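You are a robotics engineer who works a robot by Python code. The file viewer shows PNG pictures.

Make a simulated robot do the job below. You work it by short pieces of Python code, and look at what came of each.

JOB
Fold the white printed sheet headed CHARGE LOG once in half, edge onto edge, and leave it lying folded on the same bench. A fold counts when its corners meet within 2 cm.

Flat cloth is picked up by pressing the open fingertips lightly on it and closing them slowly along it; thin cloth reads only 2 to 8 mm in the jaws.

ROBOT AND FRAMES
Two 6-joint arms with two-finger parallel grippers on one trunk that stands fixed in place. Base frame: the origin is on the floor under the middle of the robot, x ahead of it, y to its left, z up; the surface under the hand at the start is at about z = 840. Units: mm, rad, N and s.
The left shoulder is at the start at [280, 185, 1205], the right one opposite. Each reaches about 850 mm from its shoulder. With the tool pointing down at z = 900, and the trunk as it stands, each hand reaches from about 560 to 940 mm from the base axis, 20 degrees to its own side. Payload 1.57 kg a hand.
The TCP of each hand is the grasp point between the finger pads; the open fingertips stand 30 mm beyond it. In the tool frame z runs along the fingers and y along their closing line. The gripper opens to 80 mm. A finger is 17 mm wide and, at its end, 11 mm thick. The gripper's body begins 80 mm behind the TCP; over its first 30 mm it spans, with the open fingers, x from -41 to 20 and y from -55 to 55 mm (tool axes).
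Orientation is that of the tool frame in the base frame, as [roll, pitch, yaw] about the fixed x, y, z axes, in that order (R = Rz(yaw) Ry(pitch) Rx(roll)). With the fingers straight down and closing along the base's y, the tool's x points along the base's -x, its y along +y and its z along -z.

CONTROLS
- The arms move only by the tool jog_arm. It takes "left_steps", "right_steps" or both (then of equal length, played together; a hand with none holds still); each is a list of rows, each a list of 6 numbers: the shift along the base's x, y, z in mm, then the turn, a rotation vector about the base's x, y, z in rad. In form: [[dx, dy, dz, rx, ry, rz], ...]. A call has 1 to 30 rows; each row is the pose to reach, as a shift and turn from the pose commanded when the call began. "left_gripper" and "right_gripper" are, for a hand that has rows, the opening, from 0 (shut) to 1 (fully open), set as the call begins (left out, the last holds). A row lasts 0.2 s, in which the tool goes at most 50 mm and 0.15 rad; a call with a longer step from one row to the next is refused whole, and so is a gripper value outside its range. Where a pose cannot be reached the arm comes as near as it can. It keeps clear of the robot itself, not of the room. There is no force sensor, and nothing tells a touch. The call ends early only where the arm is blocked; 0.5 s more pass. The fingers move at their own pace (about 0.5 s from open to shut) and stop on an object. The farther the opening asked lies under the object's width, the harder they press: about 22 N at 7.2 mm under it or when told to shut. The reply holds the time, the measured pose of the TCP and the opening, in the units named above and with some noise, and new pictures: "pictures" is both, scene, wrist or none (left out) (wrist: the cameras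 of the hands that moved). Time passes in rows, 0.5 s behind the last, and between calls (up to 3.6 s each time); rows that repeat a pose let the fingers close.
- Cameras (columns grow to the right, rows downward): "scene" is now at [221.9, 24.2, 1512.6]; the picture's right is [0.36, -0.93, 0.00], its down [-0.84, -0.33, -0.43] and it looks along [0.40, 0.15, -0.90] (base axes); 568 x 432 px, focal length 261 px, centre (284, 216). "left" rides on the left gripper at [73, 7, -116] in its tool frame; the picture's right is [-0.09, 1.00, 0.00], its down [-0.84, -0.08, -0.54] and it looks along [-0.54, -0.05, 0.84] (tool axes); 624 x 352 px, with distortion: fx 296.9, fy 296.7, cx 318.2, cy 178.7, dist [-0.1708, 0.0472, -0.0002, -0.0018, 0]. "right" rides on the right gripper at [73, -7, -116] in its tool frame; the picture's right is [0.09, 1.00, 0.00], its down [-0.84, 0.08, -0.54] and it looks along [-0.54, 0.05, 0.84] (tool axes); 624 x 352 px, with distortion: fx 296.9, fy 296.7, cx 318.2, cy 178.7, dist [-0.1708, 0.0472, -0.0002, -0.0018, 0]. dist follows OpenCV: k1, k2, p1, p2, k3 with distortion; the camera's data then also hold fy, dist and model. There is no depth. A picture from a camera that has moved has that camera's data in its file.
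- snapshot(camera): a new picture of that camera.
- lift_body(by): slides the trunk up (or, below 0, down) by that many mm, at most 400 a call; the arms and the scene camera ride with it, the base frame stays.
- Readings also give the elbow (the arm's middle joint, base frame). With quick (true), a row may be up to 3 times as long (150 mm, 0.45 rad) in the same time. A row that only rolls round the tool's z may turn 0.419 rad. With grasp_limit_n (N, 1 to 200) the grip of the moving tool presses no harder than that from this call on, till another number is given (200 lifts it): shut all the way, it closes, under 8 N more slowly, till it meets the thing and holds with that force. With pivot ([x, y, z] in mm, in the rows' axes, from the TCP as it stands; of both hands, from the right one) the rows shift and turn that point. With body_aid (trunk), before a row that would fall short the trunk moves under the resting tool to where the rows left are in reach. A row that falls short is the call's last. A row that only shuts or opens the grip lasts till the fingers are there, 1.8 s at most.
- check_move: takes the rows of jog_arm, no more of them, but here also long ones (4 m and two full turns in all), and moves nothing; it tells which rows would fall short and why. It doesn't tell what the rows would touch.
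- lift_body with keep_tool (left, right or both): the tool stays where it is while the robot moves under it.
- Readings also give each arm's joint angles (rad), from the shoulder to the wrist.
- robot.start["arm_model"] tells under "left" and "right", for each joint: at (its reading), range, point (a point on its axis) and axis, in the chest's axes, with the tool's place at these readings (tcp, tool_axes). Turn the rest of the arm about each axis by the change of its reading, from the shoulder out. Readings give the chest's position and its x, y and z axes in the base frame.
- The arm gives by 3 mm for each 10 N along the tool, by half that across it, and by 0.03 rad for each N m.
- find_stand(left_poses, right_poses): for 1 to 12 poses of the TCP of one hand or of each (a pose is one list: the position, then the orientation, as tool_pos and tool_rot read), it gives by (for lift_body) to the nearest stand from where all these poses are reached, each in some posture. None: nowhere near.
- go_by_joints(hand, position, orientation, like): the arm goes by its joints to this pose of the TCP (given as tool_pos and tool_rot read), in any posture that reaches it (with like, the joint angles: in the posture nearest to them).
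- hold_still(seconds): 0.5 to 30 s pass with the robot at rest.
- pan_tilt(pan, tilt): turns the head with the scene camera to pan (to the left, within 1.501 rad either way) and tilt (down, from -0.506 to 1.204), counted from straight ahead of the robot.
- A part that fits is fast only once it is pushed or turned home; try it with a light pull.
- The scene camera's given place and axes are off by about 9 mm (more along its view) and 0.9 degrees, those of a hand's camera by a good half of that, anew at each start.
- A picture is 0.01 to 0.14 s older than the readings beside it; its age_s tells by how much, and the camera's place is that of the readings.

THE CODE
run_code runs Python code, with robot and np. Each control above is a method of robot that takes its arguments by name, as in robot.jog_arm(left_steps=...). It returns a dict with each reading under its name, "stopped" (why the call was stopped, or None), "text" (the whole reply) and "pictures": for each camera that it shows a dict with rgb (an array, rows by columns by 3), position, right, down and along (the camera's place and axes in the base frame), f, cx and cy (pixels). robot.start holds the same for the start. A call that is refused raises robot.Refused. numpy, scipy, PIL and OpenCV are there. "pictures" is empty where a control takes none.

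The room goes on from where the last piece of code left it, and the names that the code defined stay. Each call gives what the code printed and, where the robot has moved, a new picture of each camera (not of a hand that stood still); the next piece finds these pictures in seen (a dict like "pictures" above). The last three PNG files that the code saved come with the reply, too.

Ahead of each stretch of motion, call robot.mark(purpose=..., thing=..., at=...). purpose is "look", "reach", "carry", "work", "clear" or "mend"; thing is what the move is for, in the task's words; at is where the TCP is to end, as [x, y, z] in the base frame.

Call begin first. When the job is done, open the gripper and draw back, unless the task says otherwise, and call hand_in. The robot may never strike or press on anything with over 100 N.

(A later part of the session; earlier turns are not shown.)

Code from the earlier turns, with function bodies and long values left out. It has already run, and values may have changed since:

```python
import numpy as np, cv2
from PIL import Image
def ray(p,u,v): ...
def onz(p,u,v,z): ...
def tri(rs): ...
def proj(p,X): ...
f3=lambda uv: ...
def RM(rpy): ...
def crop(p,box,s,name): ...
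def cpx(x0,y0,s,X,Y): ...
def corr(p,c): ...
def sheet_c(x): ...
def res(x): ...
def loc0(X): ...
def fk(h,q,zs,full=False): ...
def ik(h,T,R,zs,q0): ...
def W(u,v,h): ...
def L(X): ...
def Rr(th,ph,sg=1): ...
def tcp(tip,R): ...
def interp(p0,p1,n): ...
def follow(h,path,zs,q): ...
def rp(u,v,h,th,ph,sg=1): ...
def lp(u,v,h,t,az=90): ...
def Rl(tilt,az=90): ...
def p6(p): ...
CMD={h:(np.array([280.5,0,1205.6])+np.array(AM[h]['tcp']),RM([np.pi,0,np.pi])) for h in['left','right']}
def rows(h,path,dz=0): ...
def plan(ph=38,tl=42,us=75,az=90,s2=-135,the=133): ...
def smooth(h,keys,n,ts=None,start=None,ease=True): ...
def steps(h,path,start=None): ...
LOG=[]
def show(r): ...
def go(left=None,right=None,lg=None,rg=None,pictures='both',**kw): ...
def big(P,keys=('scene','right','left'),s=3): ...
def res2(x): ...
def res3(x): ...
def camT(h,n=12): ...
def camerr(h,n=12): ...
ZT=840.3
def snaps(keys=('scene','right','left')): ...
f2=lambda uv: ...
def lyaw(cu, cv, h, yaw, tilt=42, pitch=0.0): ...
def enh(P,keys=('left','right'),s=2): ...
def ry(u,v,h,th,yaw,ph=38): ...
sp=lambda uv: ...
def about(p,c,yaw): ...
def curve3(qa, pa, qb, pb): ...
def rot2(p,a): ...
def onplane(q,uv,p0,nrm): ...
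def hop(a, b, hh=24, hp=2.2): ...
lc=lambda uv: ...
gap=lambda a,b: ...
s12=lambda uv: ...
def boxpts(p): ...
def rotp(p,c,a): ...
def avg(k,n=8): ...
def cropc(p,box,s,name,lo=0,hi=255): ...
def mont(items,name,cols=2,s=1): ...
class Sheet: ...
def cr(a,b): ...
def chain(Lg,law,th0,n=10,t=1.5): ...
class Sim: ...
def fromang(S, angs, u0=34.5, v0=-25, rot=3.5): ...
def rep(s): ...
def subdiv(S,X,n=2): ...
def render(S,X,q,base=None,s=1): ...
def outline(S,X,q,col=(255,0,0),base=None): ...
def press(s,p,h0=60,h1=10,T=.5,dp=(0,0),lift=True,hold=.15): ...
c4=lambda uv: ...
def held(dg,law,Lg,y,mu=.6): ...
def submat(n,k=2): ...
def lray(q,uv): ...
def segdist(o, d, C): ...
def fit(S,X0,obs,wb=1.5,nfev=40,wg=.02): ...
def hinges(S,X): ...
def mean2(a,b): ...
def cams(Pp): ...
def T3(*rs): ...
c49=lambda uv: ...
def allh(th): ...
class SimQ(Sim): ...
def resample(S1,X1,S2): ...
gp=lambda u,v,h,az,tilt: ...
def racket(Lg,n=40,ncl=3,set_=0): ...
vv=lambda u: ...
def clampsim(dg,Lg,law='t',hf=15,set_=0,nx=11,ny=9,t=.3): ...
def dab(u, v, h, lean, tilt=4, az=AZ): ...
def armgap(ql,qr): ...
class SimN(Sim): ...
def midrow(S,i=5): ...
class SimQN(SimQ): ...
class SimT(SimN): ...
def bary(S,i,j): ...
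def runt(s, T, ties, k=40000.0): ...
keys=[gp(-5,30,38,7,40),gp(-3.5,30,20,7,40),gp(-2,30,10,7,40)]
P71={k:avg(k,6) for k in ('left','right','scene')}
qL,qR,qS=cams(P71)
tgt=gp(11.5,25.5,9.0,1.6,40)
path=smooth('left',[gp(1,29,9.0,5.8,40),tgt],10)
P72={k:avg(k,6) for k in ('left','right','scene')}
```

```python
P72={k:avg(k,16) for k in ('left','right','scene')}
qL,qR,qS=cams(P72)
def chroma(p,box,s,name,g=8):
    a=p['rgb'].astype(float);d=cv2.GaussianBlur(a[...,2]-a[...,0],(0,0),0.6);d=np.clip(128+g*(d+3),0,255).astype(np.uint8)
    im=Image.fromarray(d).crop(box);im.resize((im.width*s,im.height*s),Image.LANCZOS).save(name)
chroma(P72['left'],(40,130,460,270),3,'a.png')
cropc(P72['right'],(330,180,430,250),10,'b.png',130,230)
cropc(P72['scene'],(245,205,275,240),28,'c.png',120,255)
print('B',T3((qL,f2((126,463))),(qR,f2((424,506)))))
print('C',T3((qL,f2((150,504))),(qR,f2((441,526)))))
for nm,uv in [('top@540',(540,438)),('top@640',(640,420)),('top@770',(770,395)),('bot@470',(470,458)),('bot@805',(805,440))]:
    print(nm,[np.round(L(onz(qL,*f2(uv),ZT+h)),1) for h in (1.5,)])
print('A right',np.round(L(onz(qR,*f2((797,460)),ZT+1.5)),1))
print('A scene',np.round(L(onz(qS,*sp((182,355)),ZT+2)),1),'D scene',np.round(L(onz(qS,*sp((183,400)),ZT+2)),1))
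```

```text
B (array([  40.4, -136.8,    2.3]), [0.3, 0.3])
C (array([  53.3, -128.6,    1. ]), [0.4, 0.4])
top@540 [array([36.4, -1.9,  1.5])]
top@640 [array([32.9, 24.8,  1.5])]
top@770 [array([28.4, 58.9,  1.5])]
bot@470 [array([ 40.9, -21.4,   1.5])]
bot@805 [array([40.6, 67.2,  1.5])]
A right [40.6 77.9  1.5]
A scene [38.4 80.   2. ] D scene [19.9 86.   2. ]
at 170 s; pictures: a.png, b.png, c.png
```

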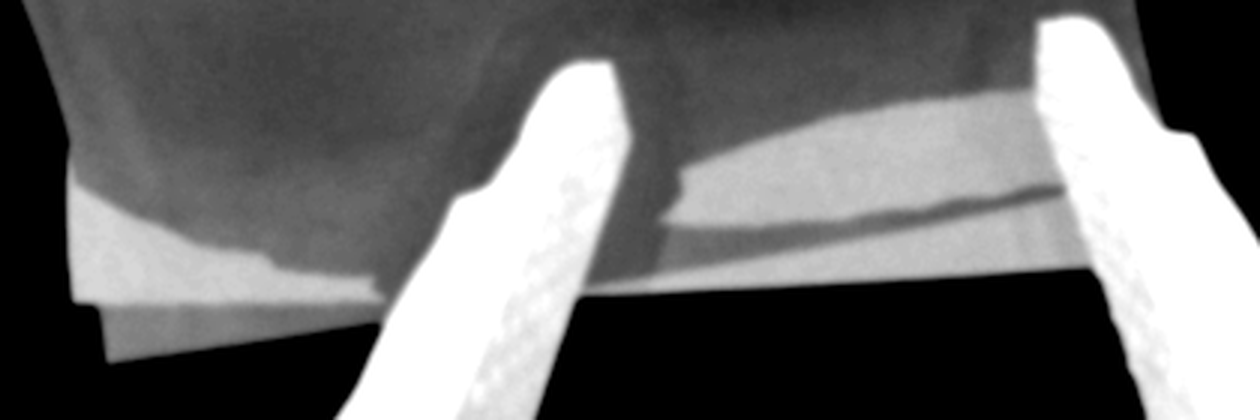

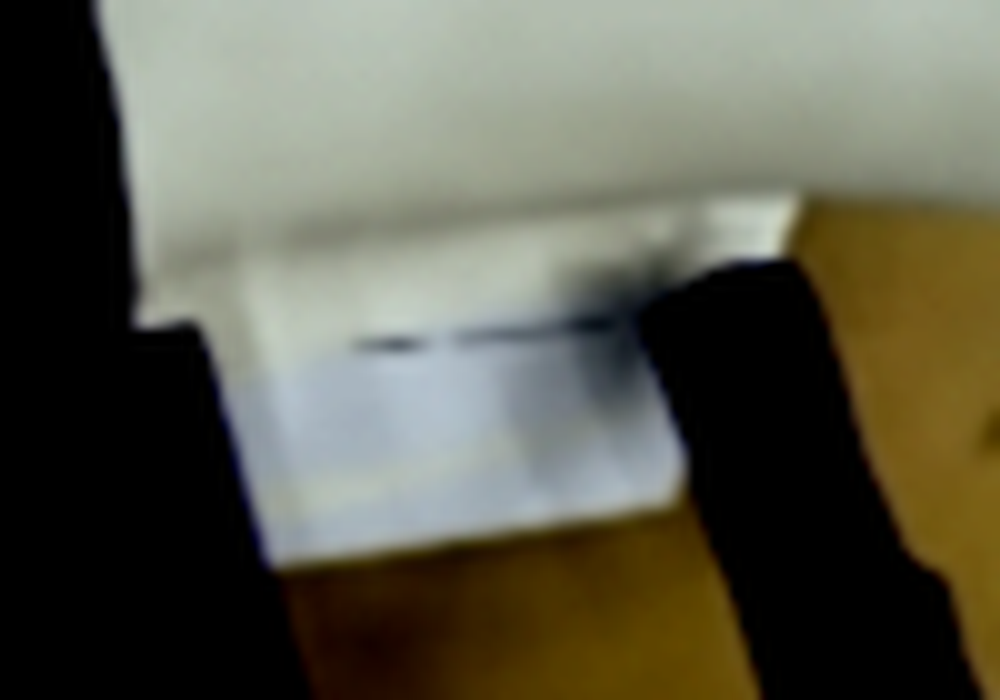

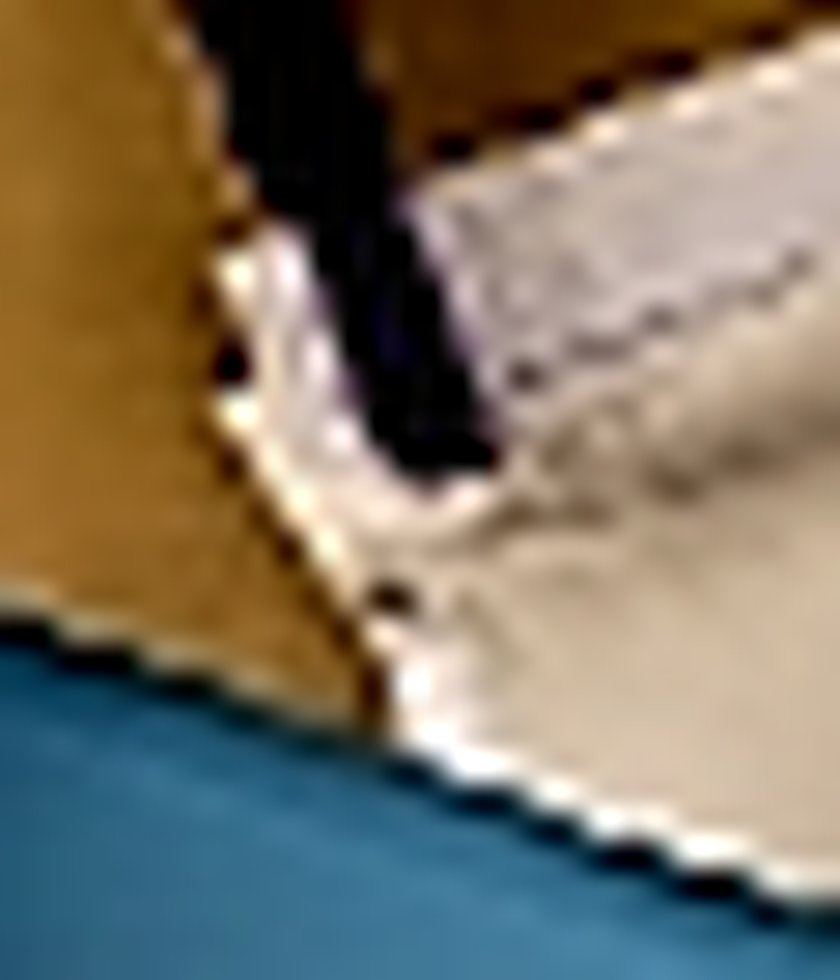

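```python
cropc(P72['right'],(195,110,275,275),6,'a.png',60,230)
cropc(P72['left'],(15,15,115,265),4,'b.png',60,255)
pa=[f2(p) for p in [(75,63),(62,85),(60,115),(66,180),(80,230),(97,275),(115,325),(131,375)]]
pb=[f2(p) for p in [(465,248),(460,275),(452,320),(445,365),(438,415),(433,465),(441,526)]]
for x,e in curve3(qL,pa,qR,pb): print(np.round(x,1),e)
for uv in [(427,440),(432,370),(436,330),(441,297),(450,265)]:
    print(uv,[np.round(L(onz(qR,*f2(uv),ZT+h)),1) for h in (1.5,8,16)])
```

```text
[ -77.7 -134.8   30.7] 0.0
[ -69.6 -136.    32.4] 0.1
[ -60.5 -136.5   31.7] 0.0
[ -42.4 -136.8   27.7] 0.1
[ -28.9 -136.4   22.4] 0.1
[ -16.6 -135.7   16.4] 0.1
[  -2.2 -134.9   10. ] 0.0
[  12.8 -134.     3.9] 0.0
(427, 440) [array([   8.3, -136.8,    1.5]), array([   4.3, -138. ,    8. ]), array([  -0.6, -139.5,   16. ])]
(432, 370) [array([ -22.9, -136.5,    1.5]), array([ -26. , -137.7,    8. ]), array([ -29.7, -139.2,   16. ])]
(436, 330) [array([ -39.4, -136.1,    1.5]), array([ -42. , -137.3,    8. ]), array([ -45. , -138.8,   16. ])]
(441, 297) [array([ -52.5, -135.2,    1.5]), array([ -54.6, -136.5,    8. ]), array([ -57.2, -138. ,   16. ])]
(450, 265) [array([ -64.8, -132.9,    1.5]), array([ -66.5, -134.3,    8. ]), array([ -68.7, -135.9,   16. ])]
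at 170 s; pictures: a.png, b.png
```

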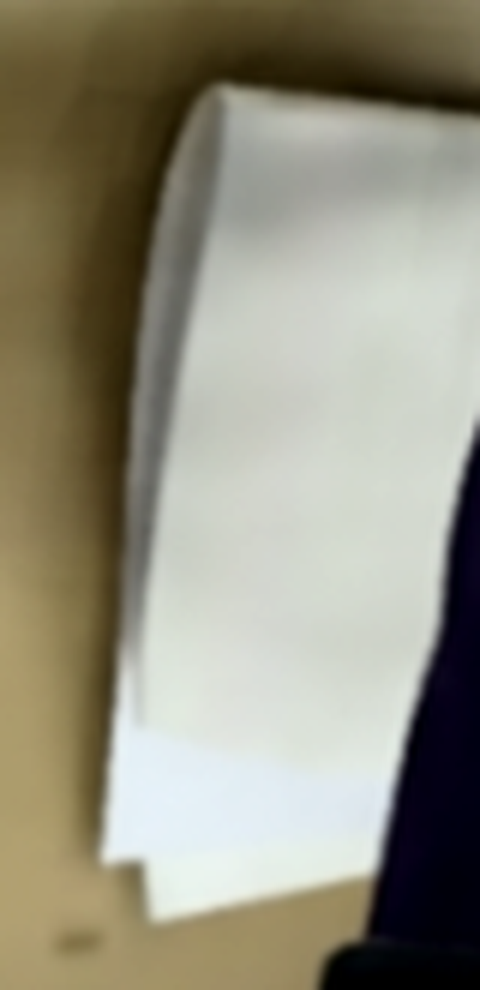

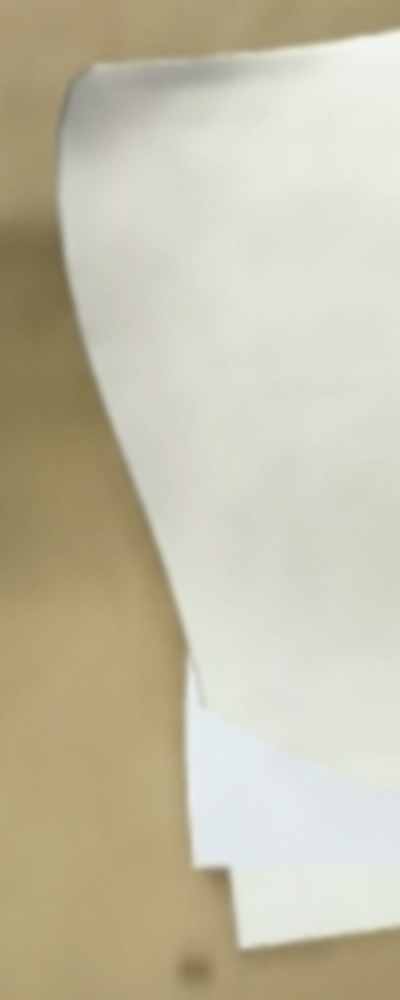

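```python
az=1.6
path=[gp(11.5,25.5,h,az,40) for h in (7,5.4,4.4,4.4,4.4,4.4,4.4,4.4,5.4,7,9)]+[gp(12.3,25.3,11.5,az,40),gp(13.5,25,14,az,40),gp(15,24.6,16.5,az,40)]
print(steps('left',path))
robot.mark(purpose='work',thing='left end of the folded edge of the CHARGE LOG sheet',at=[float(x) for x in path[-1][0]])
r=go(left=path,pictures=None)
P73={k:avg(k,8) for k in ('left','right','scene')}
enh(P73)
cropc(P73['scene'],(230,170,350,260),8,'scene.png')
```

```text
(np.float64(2.9427877939124234), 2.065425776984201e-16)
t 173.2 stopped None chest [279.8, -0.7, 1272.8]
left tip [ 9.69 24.71 15.64] err [ 0.7   0.36 -0.88] rot err mrad [-2.01  0.81  1.8 ] open 70.0 q [0.267, 1.269, 0.0, 1.785, 0.471, 0.775, 0.059]
right tip [-80.93 -98.28  69.98] err [ 0.13  2.06 -0.75] rot err mrad [-7.07 -0.34 -4.7 ] open 0.0 q [-0.403, 1.049, 0.0, 1.815, 0.51, 0.698, -0.956]
at 173 s; pictures: scene, left, left.png, right.png, scene.png
```

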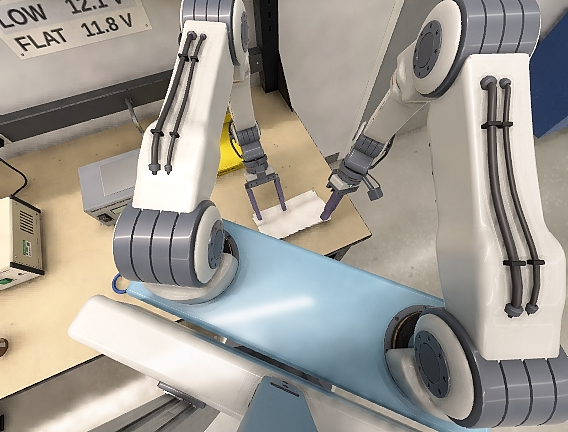

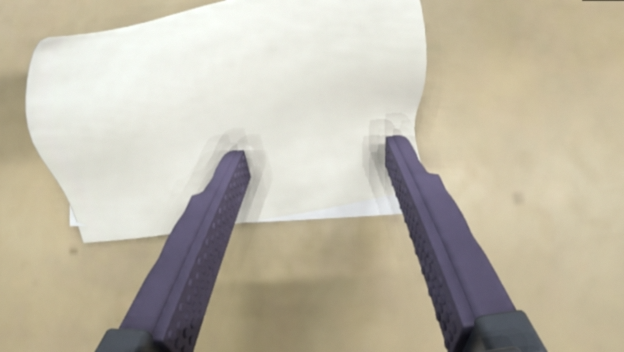

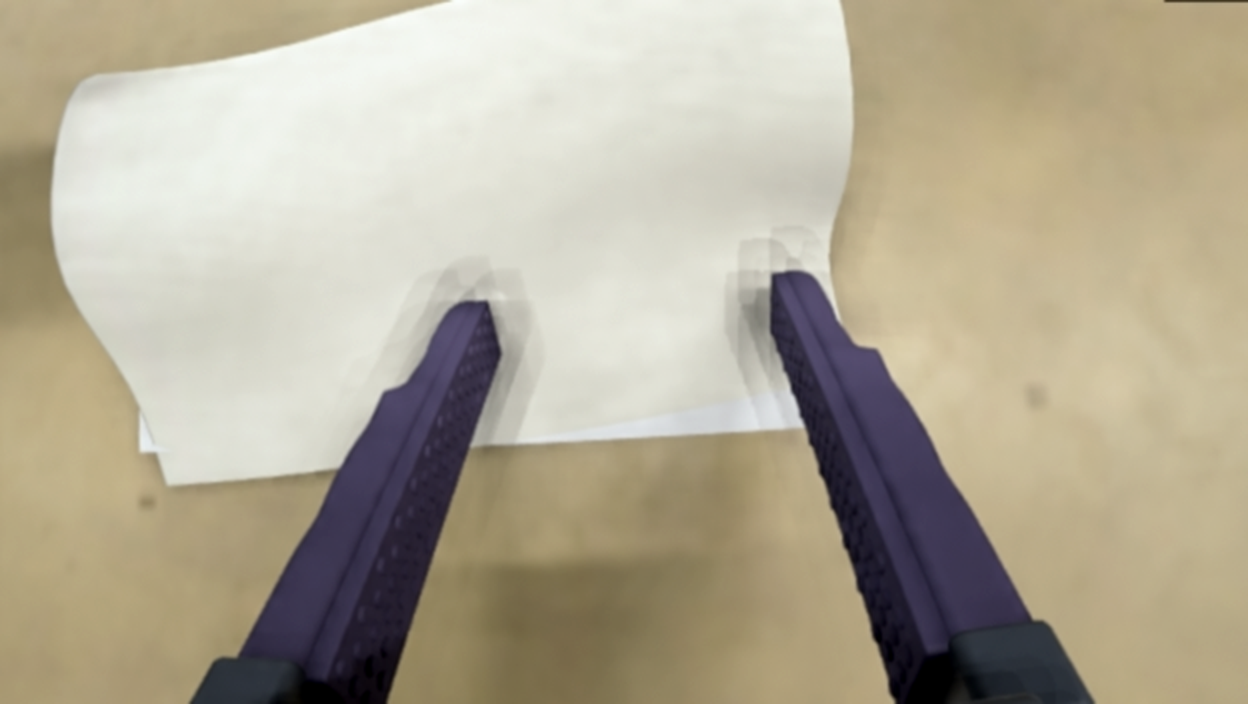

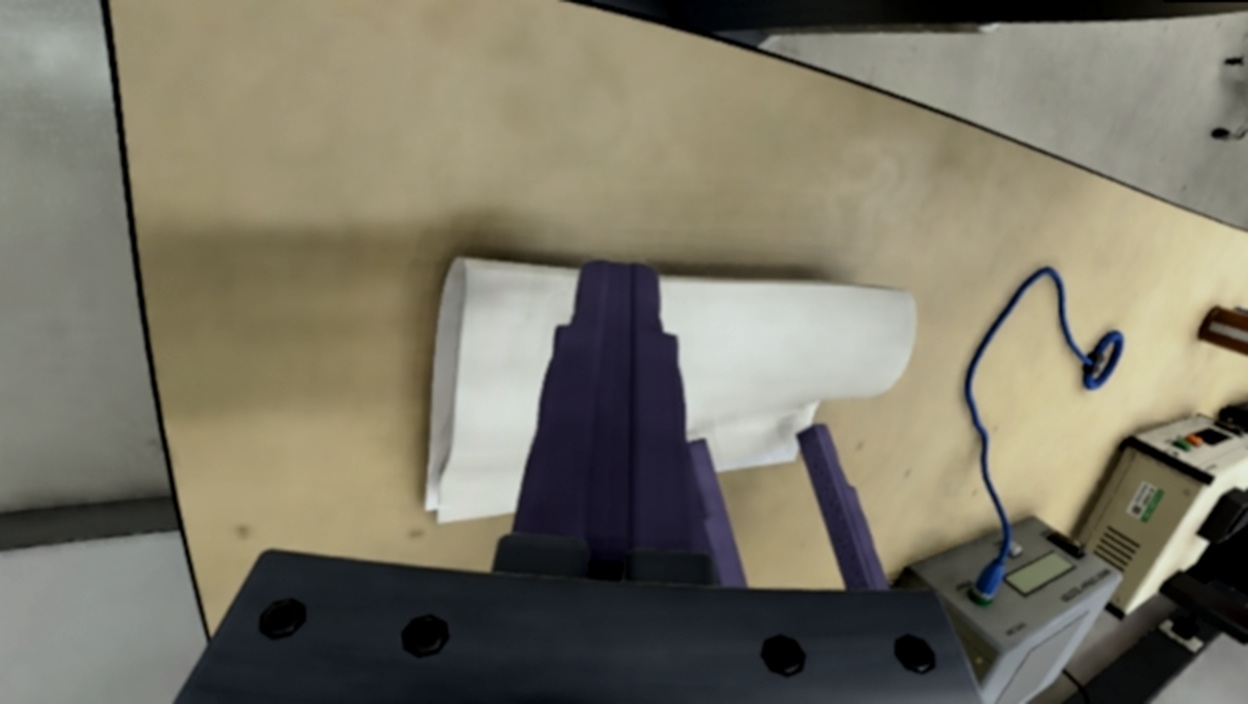

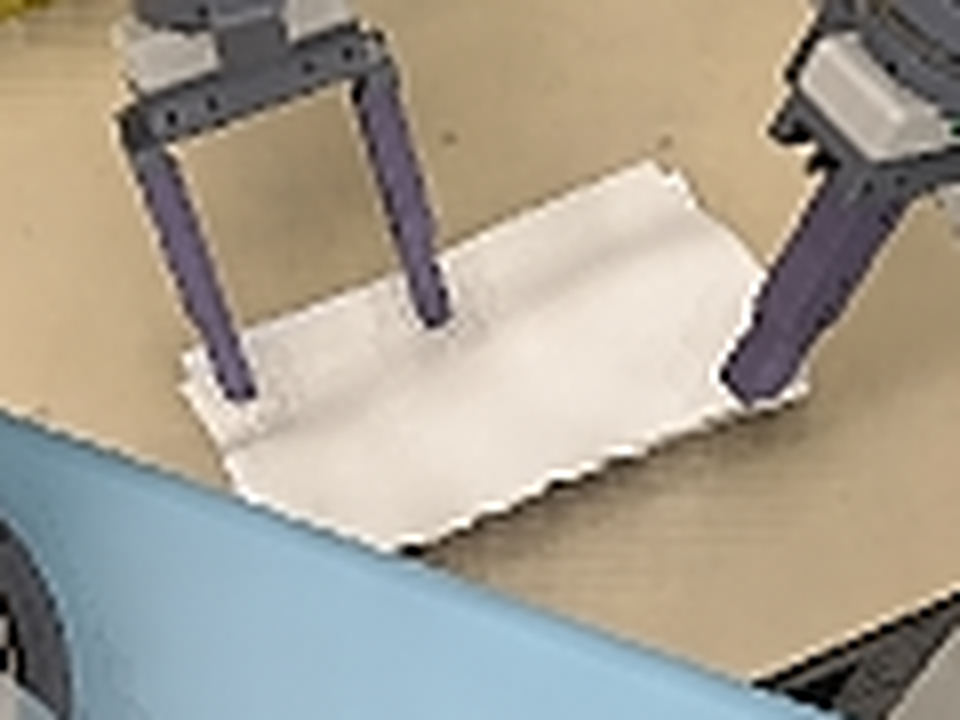

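```python
qL,qR,qS=cams(P73)
print('B',T3((qL,f2((139,452))),(qR,f2((425,509)))))
print('C',T3((qL,f2((167,486))),(qR,f2((438,522)))))
for nm,uv in [('top@540',(540,442)),('top@640',(640,421)),('top@750',(750,398)),('bot@470',(475,446)),('bot@800',(800,428))]:
    print(nm,[np.round(L(onz(qL,*f2(uv),ZT+h)),1) for h in (1.5,)])
print('A scene',np.round(L(onz(qS,*sp((182,355)),ZT+2)),1),'D scene',np.round(L(onz(qS,*sp((178,388)),ZT+2)),1))
path=smooth('left',[gp(21,23.5,28,az,40)],5,ease=False)
robot.mark(purpose='clear',thing='folded CHARGE LOG sheet',at=[float(x) for x in path[-1][0]])
r=go(left=path,pictures=None)
P74={k:avg(k,8) for k in ('left','right','scene')}
enh(P74)
cropc(P74['scene'],(230,170,350,260),8,'scene.png')
```

```text
B (array([  40.8, -136.9,    4.7]), [0.2, 0.2])
C (array([  52.1, -130. ,    0.2]), [0.1, 0.1])
top@540 [array([41.6, -3.6,  1.5])]
top@640 [array([37.1, 24.6,  1.5])]
top@750 [array([32.6, 55. ,  1.5])]
bot@470 [array([ 42. , -22.4,   1.5])]
bot@800 [array([41.6, 68.2,  1.5])]
A scene [38.3 79.9  2. ] D scene [25.4 86.1  2. ]
t 174.5 stopped None chest [279.8, -0.7, 1272.8]
left tip [16.19 22.63 27.74] err [ 1.21 -0.67 -0.28] rot err mrad [-1.24  0.83  0.16] open 70.0 q [0.271, 1.239, 0.0, 1.787, 0.457, 0.801, 0.077]
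right tip [-81.   -98.21  69.88] err [ 0.05  2.13 -0.85] rot err mrad [-7.07 -0.34 -4.7 ] open 0.0 q [-0.403, 1.049, 0.0, 1.815, 0.51, 0.698, -0.956]
at 174 s; pictures: scene, left, left.png, right.png, scene.png
```

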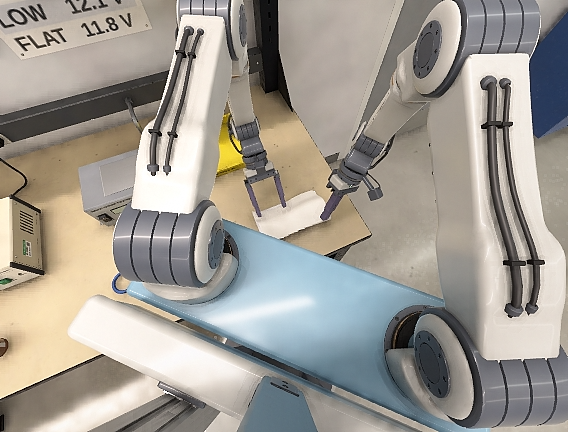

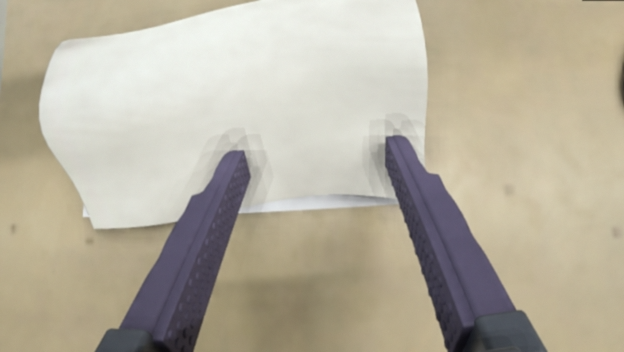

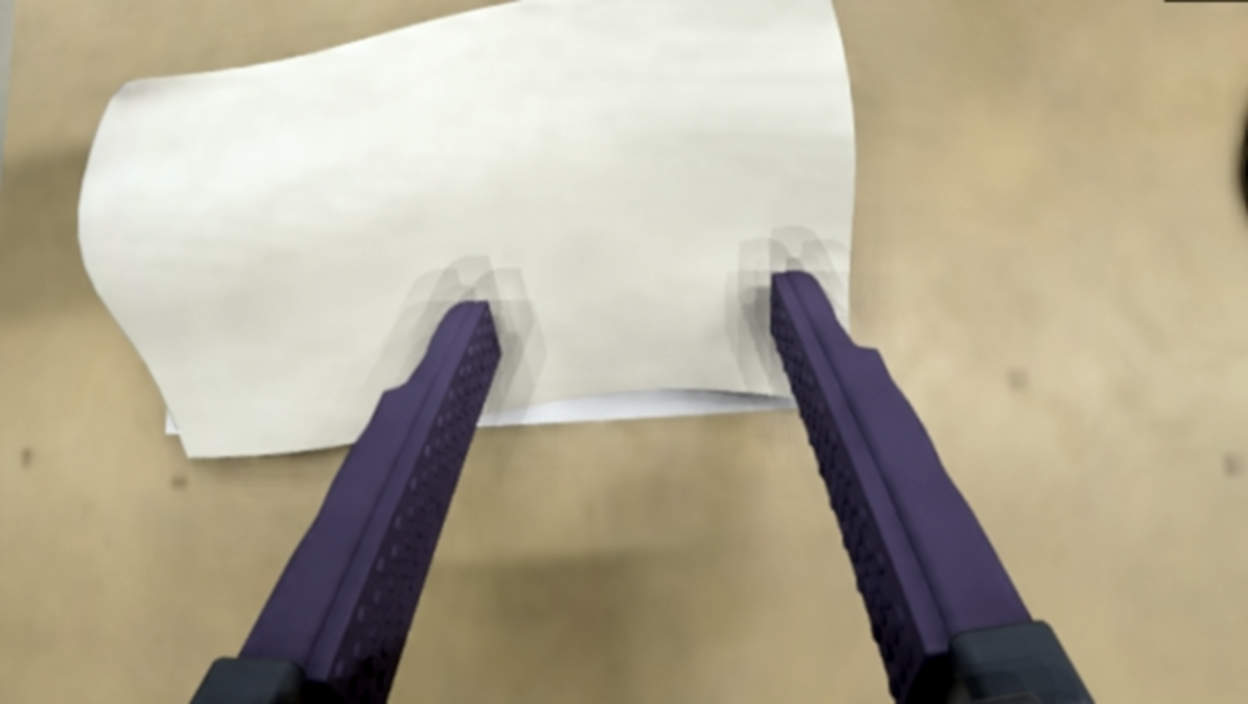

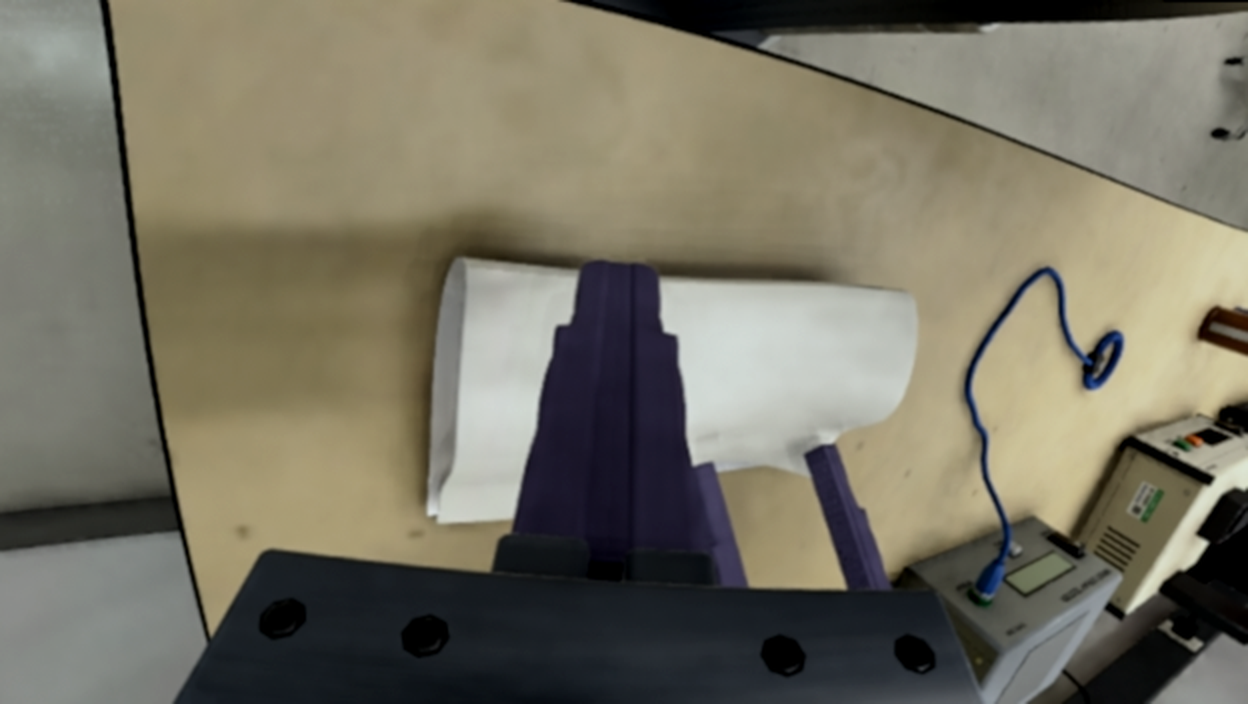

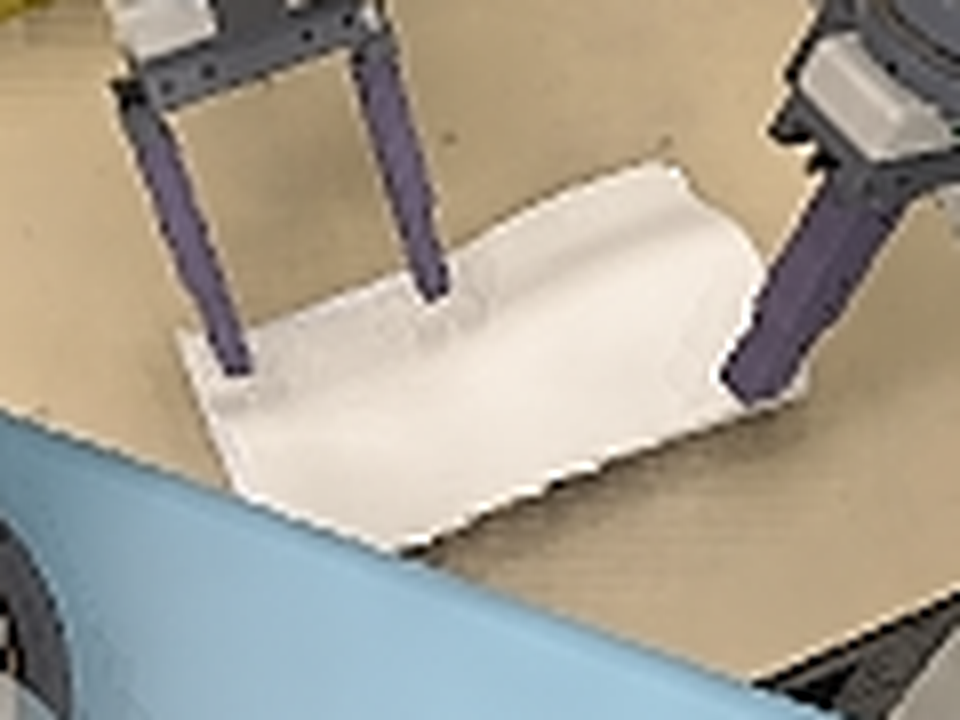

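```python
P74={k:avg(k,16) for k in ('left','right','scene')}
qL,qR,qS=cams(P74)
print('B',T3((qL,f2((165,433))),(qR,f2((427,515)))))
print('C',T3((qL,f2((189,457))),(qR,f2((438,522)))))
cropc(P74['right'],(330,190,450,260),9,'a.png',110,230)
cropc(P74['left'],(220,150,440,240),5,'b.png',120,250)
cropc(P74['scene'],(245,200,285,240),22,'c.png',120,255)
for h in (10,15,20,25): print(h,np.round(L(onz(qS,*sp((176,328)),ZT+h)),1),np.round(L(onz(qR,*f2((812,476)),ZT+h)),1))
pa=[f2(p) for p in [(530,405),(580,398),(630,391),(680,388),(720,390),(760,395),(790,401)]]
for p in pa: print([np.round(L(onz(qL,*p,ZT+h)),1) for h in (2,8,14)])
for p in [(480,427),(640,418),(795,408)]: print('bot',[np.round(L(onz(qL,*f2(p),ZT+h)),1) for h in (2,8)])
```

```text
B (array([  40.6, -136.4,    8.4]), [0.3, 0.3])
C (array([  48.9, -130.6,    3.7]), [0.3, 0.3])
10 [46.4 78.8 10. ] [47.7 86.  10. ]
15 [43.9 79.1 15. ] [43.5 79.5 15. ]
20 [41.4 79.4 20. ] [39.4 73.1 20. ]
25 [38.9 79.7 25. ] [35.2 66.6 25. ]
[array([ 35.9, -10.1,   2. ]), array([36.2, -8.6,  8. ]), array([36.5, -7. , 14. ])]
[array([34.6,  5.2,  2. ]), array([34.9,  6.2,  8. ]), array([35.3,  7.2, 14. ])]
[array([33.3, 20.2,  2. ]), array([33.7, 20.7,  8. ]), array([34.1, 21.2, 14. ])]
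[array([33.2, 35. ,  2. ]), array([33.6, 34.9,  8. ]), array([34. , 34.9, 14. ])]
[array([34.5, 46.7,  2. ]), array([34.8, 46.2,  8. ]), array([35.2, 45.8, 14. ])]
[array([36.6, 58.3,  2. ]), array([36.9, 57.5,  8. ]), array([37.2, 56.7, 14. ])]
[array([38.9, 67. ,  2. ]), array([39.1, 65.9,  8. ]), array([39.3, 64.8, 14. ])]
bot [array([ 41.8, -25.9,   2. ]), array([ 41.9, -23.8,   8. ])]
bot [array([41.4, 22.7,  2. ]), array([41.5, 23.1,  8. ])]
bot [array([41. , 68.3,  2. ]), array([41.2, 67.2,  8. ])]
at 174 s; pictures: a.png, b.png, c.png
```

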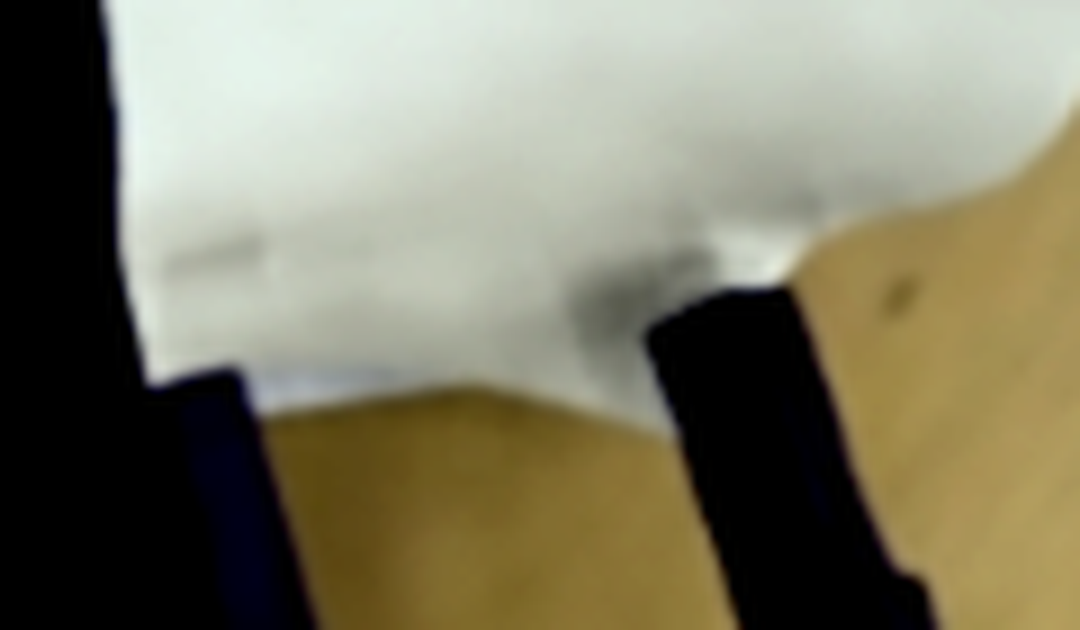

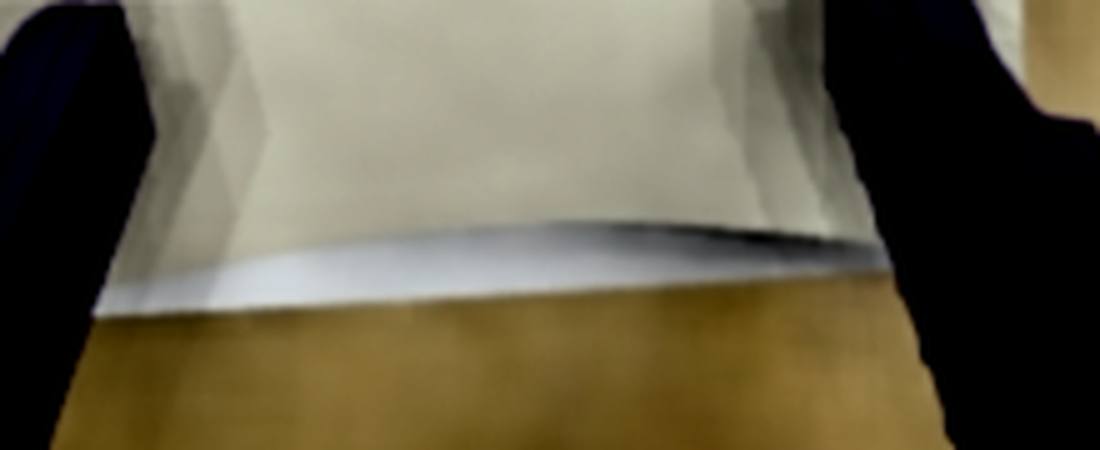

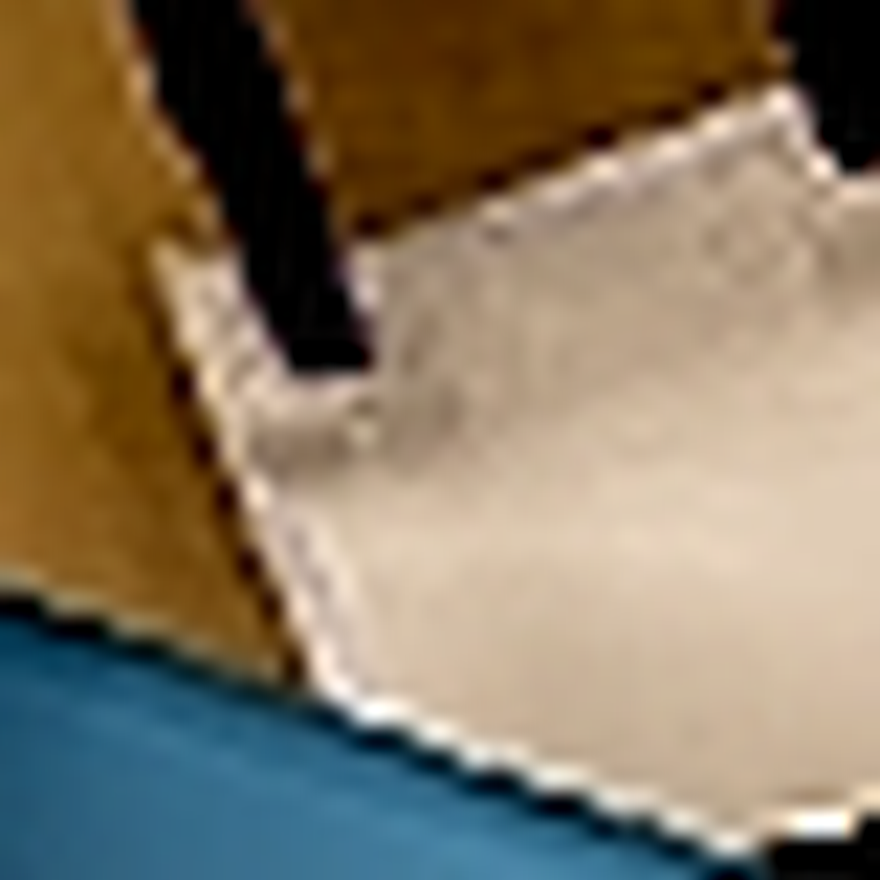

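```python
keys=[gp(22.5,22.5,19,0.6,40),gp(26,20.5,16.5,-1.8,40),gp(31.5,17.5,16,-5,40)]
path=smooth('left',keys,12)
print(steps('left',path),min(gap(p,CMD['right']) for p in path))
print(list(LOG[-1].keys()))
robot.mark(purpose='work',thing='top layer of the CHARGE LOG sheet, edge onto edge',at=[float(x) for x in path[-1][0]])
r=go(left=path,pictures=None)
P75={k:avg(k,8) for k in ('left','right','scene')}
enh(P75)
cropc(P75['scene'],(230,170,350,260),8,'scene.png')
```

```text
(np.float64(2.7768617614306965), 0.01528726033728631) 96.64804480138605
['stopped', 'text', 'time', 'left_tool_pos', 'left_tool_rot', 'left_opening', 'left_joint angles', 'left_elbow', 'right_tool_pos', 'right_tool_rot', 'right_opening', 'right_joint angles', 'right_elbow', "left joints allow a turn about the tool's z of", 'trunk travel left (down, up)', 'chest position', 'chest axes', 'head pan, tilt', 'pictures']
t 177.3 stopped None chest [279.9, -0.8, 1272.8]
left tip [24.88 17.45 15.21] err [-0.52 -0.51 -0.88] rot err mrad [-0.79  4.96  2.35] open 70.0 q [0.23, 1.29, 0.0, 1.676, 0.37, 0.864, 0.096]
right tip [-80.93 -98.28  69.88] err [ 0.13  2.06 -0.85] rot err mrad [-7.07 -0.34 -4.7 ] open 0.0 q [-0.403, 1.049, 0.0, 1.815, 0.51, 0.698, -0.956]
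at 177 s; pictures: scene, left, left.png, right.png, scene.png
```

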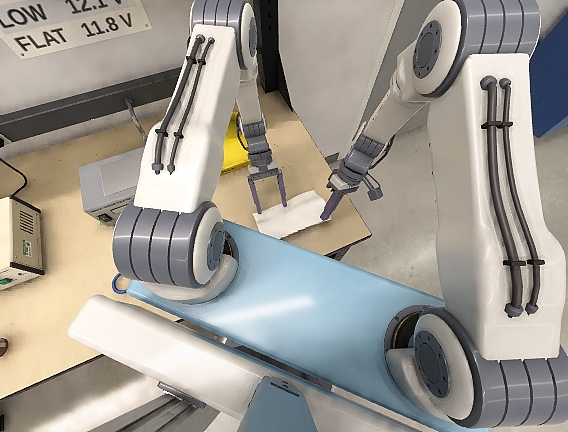

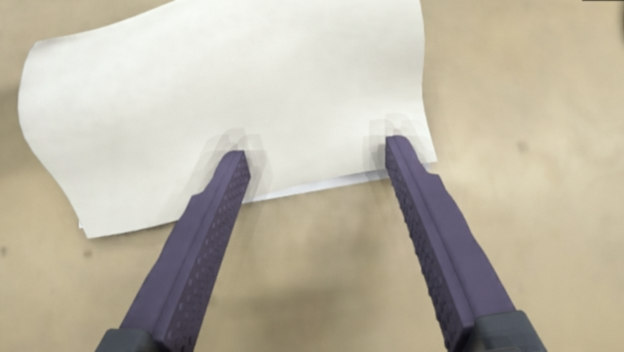

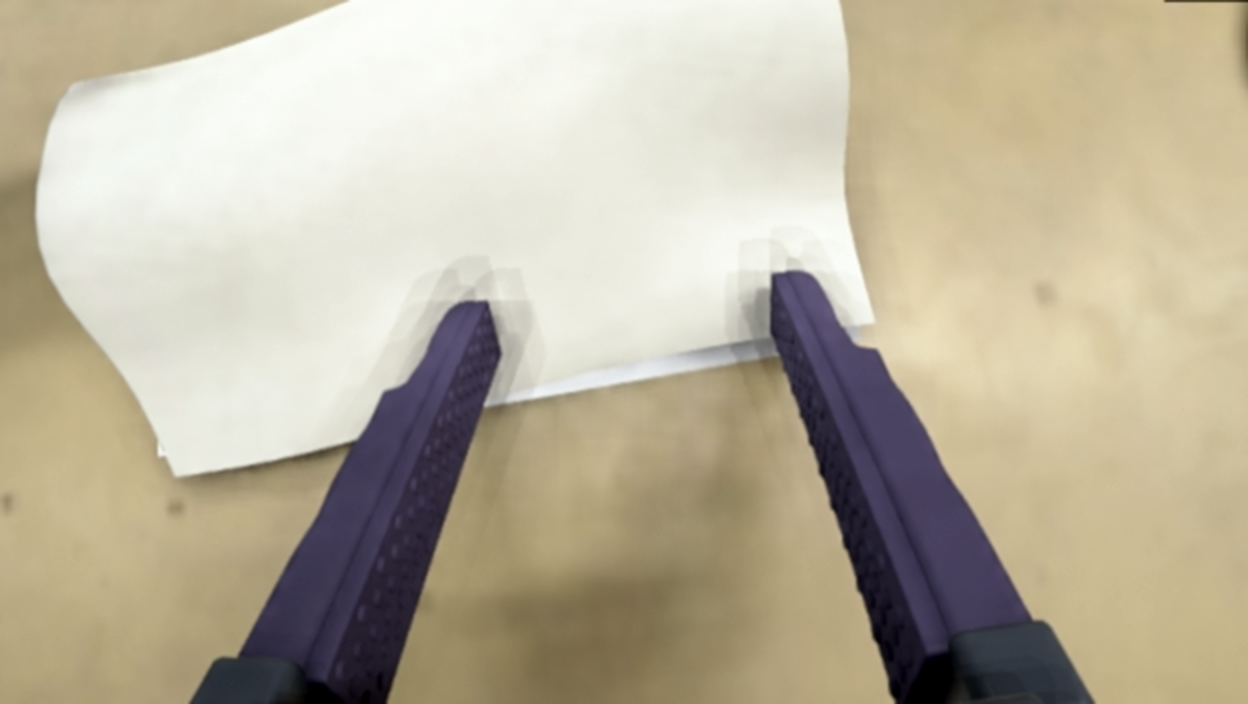

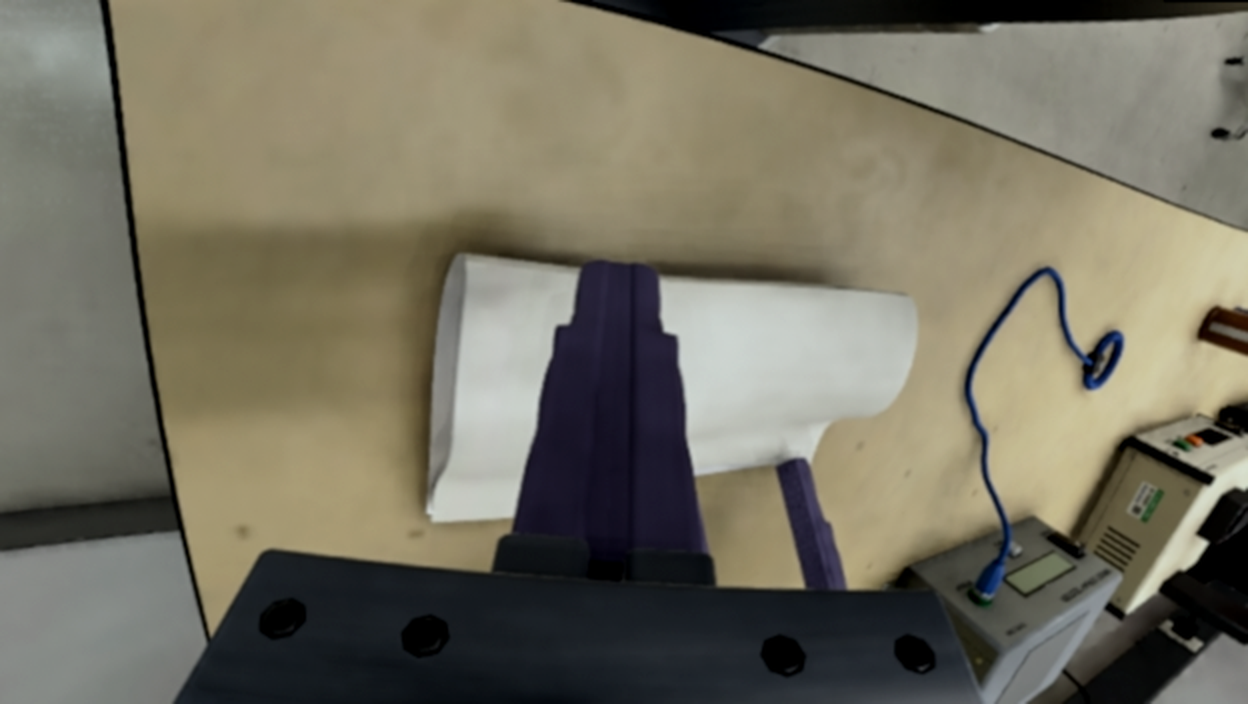

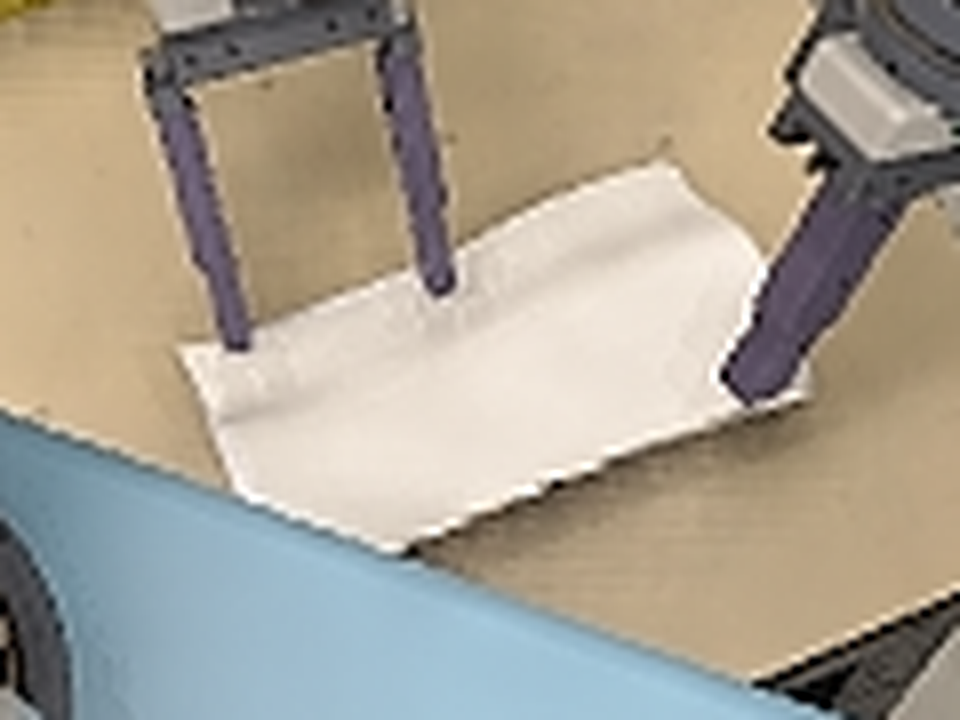

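```python
P75={k:avg(k,16) for k in ('left','right','scene')}
qL,qR,qS=cams(P75)
print('B',T3((qL,f2((158,456))),(qR,f2((427,513)))))
print('C',T3((qL,f2((176,477))),(qR,f2((433,521)))))
print('D',T3((qL,f2((875,323))),(qS,sp((176,347)))))
cropc(P75['right'],(200,205,260,275),12,'a.png',110,230)
cropc(P75['left'],(230,130,460,220),5,'b.png',120,250)
cropc(P75['left'],(50,180,200,250),7,'c.png',120,255)
for p in [(530,393),(580,375),(630,363),(680,352),(720,345),(770,338),(875,323)]: print([np.round(L(onz(qL,*f2(p),ZT+h)),1) for h in (2,8,14)])
for p in [(487,407),(640,379),(775,356)]: print('bot',[np.round(L(onz(qL,*f2(p),ZT+h)),1) for h in (2,8)])
```

```text
B (array([  40.4, -136.4,    7.5]), [0.2, 0.2])
C (array([  47.6, -133. ,    4.3]), [0.2, 0.2])
D (array([38. , 81. , 10.5]), [0.6, 0.6])
[array([ 39.4, -14.6,   2. ]), array([ 40.1, -13.1,   8. ]), array([ 40.7, -11.6,  14. ])]
[array([36.8,  0.1,  2. ]), array([37.6,  1.1,  8. ]), array([38.3,  2. , 14. ])]
[array([35.9, 14.4,  2. ]), array([36.7, 14.8,  8. ]), array([37.4, 15.2, 14. ])]
[array([35.3, 28.5,  2. ]), array([36.1, 28.4,  8. ]), array([36.8, 28.3, 14. ])]
[array([35.3, 39.7,  2. ]), array([36. , 39.1,  8. ]), array([36.8, 38.6, 14. ])]
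[array([35.7, 53.6,  2. ]), array([36.5, 52.6,  8. ]), array([37.3, 51.5, 14. ])]
[array([36.6, 83.5,  2. ]), array([37.4, 81.4,  8. ]), array([38.1, 79.2, 14. ])]
bot [array([ 41.3, -27.5,   2. ]), array([ 41.9, -25.5,   8. ])]
bot [array([40.8, 16.4,  2. ]), array([41.3, 16.7,  8. ])]
bot [array([40.9, 54. ,  2. ]), array([41.4, 53. ,  8. ])]
at 177 s; pictures: a.png, b.png, c.png
```

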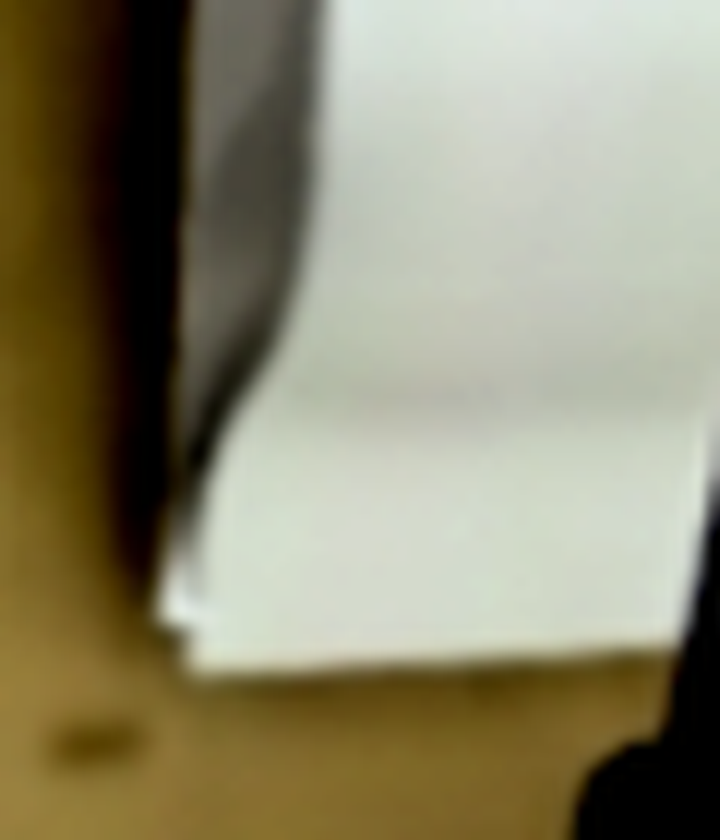

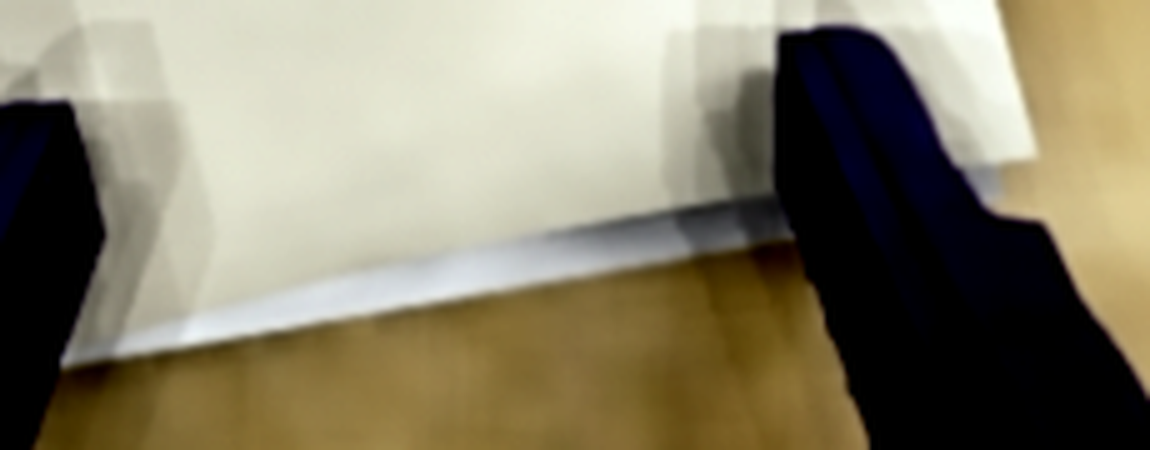

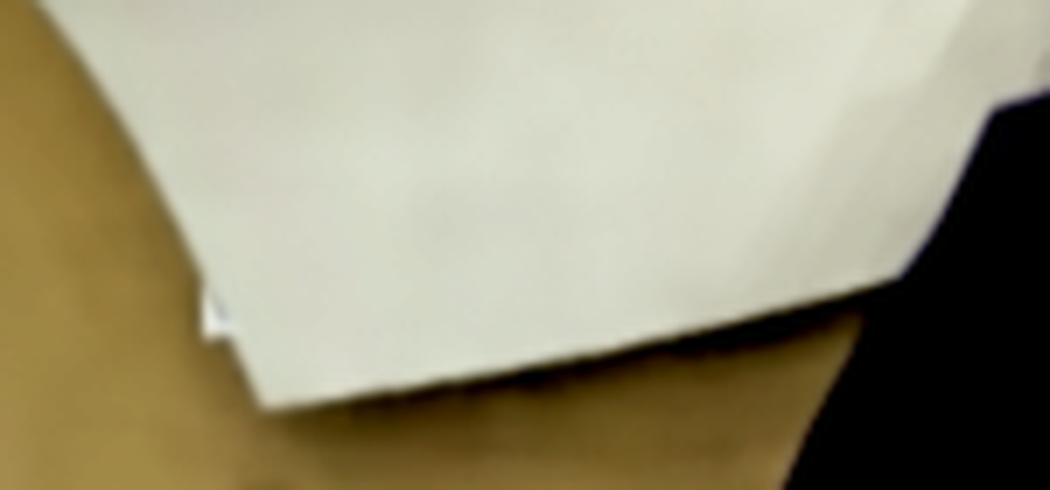

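```python
keys=[gp(34,17,26,-5,40),gp(35,17,40,-5,40),gp(24,20,58,-2,40)]
path=smooth('left',keys,11)
print(steps('left',path),min(gap(p,CMD['right']) for p in path))
robot.mark(purpose='clear',thing='folded CHARGE LOG sheet',at=[float(x) for x in path[-1][0]])
r=go(left=path,pictures=None)
r=robot.hold_still(seconds=1.5)
P76={k:avg(k,12) for k in ('left','right','scene')}
enh(P76)
cropc(P76['scene'],(230,170,350,260),8,'scene.png')
```

```text
(np.float64(6.596775648889997), 0.011366794509886428) 93.32896577045652
t 179.9 stopped None chest [279.8, -0.7, 1272.8]
left tip [18.27 20.08 57.15] err [ 0.31 -0.09 -0.88] rot err mrad [-1.92  1.94 -0.36] open 70.0 q [0.246, 1.157, 0.0, 1.815, 0.401, 0.853, 0.099]
right tip [-80.93 -98.28  69.88] err [ 0.13  2.06 -0.85] rot err mrad [-7.07 -0.34 -4.7 ] open 0.0 q [-0.403, 1.049, 0.0, 1.815, 0.51, 0.698, -0.956]
at 181 s; pictures: scene, left, left.png, right.png, scene.png
```

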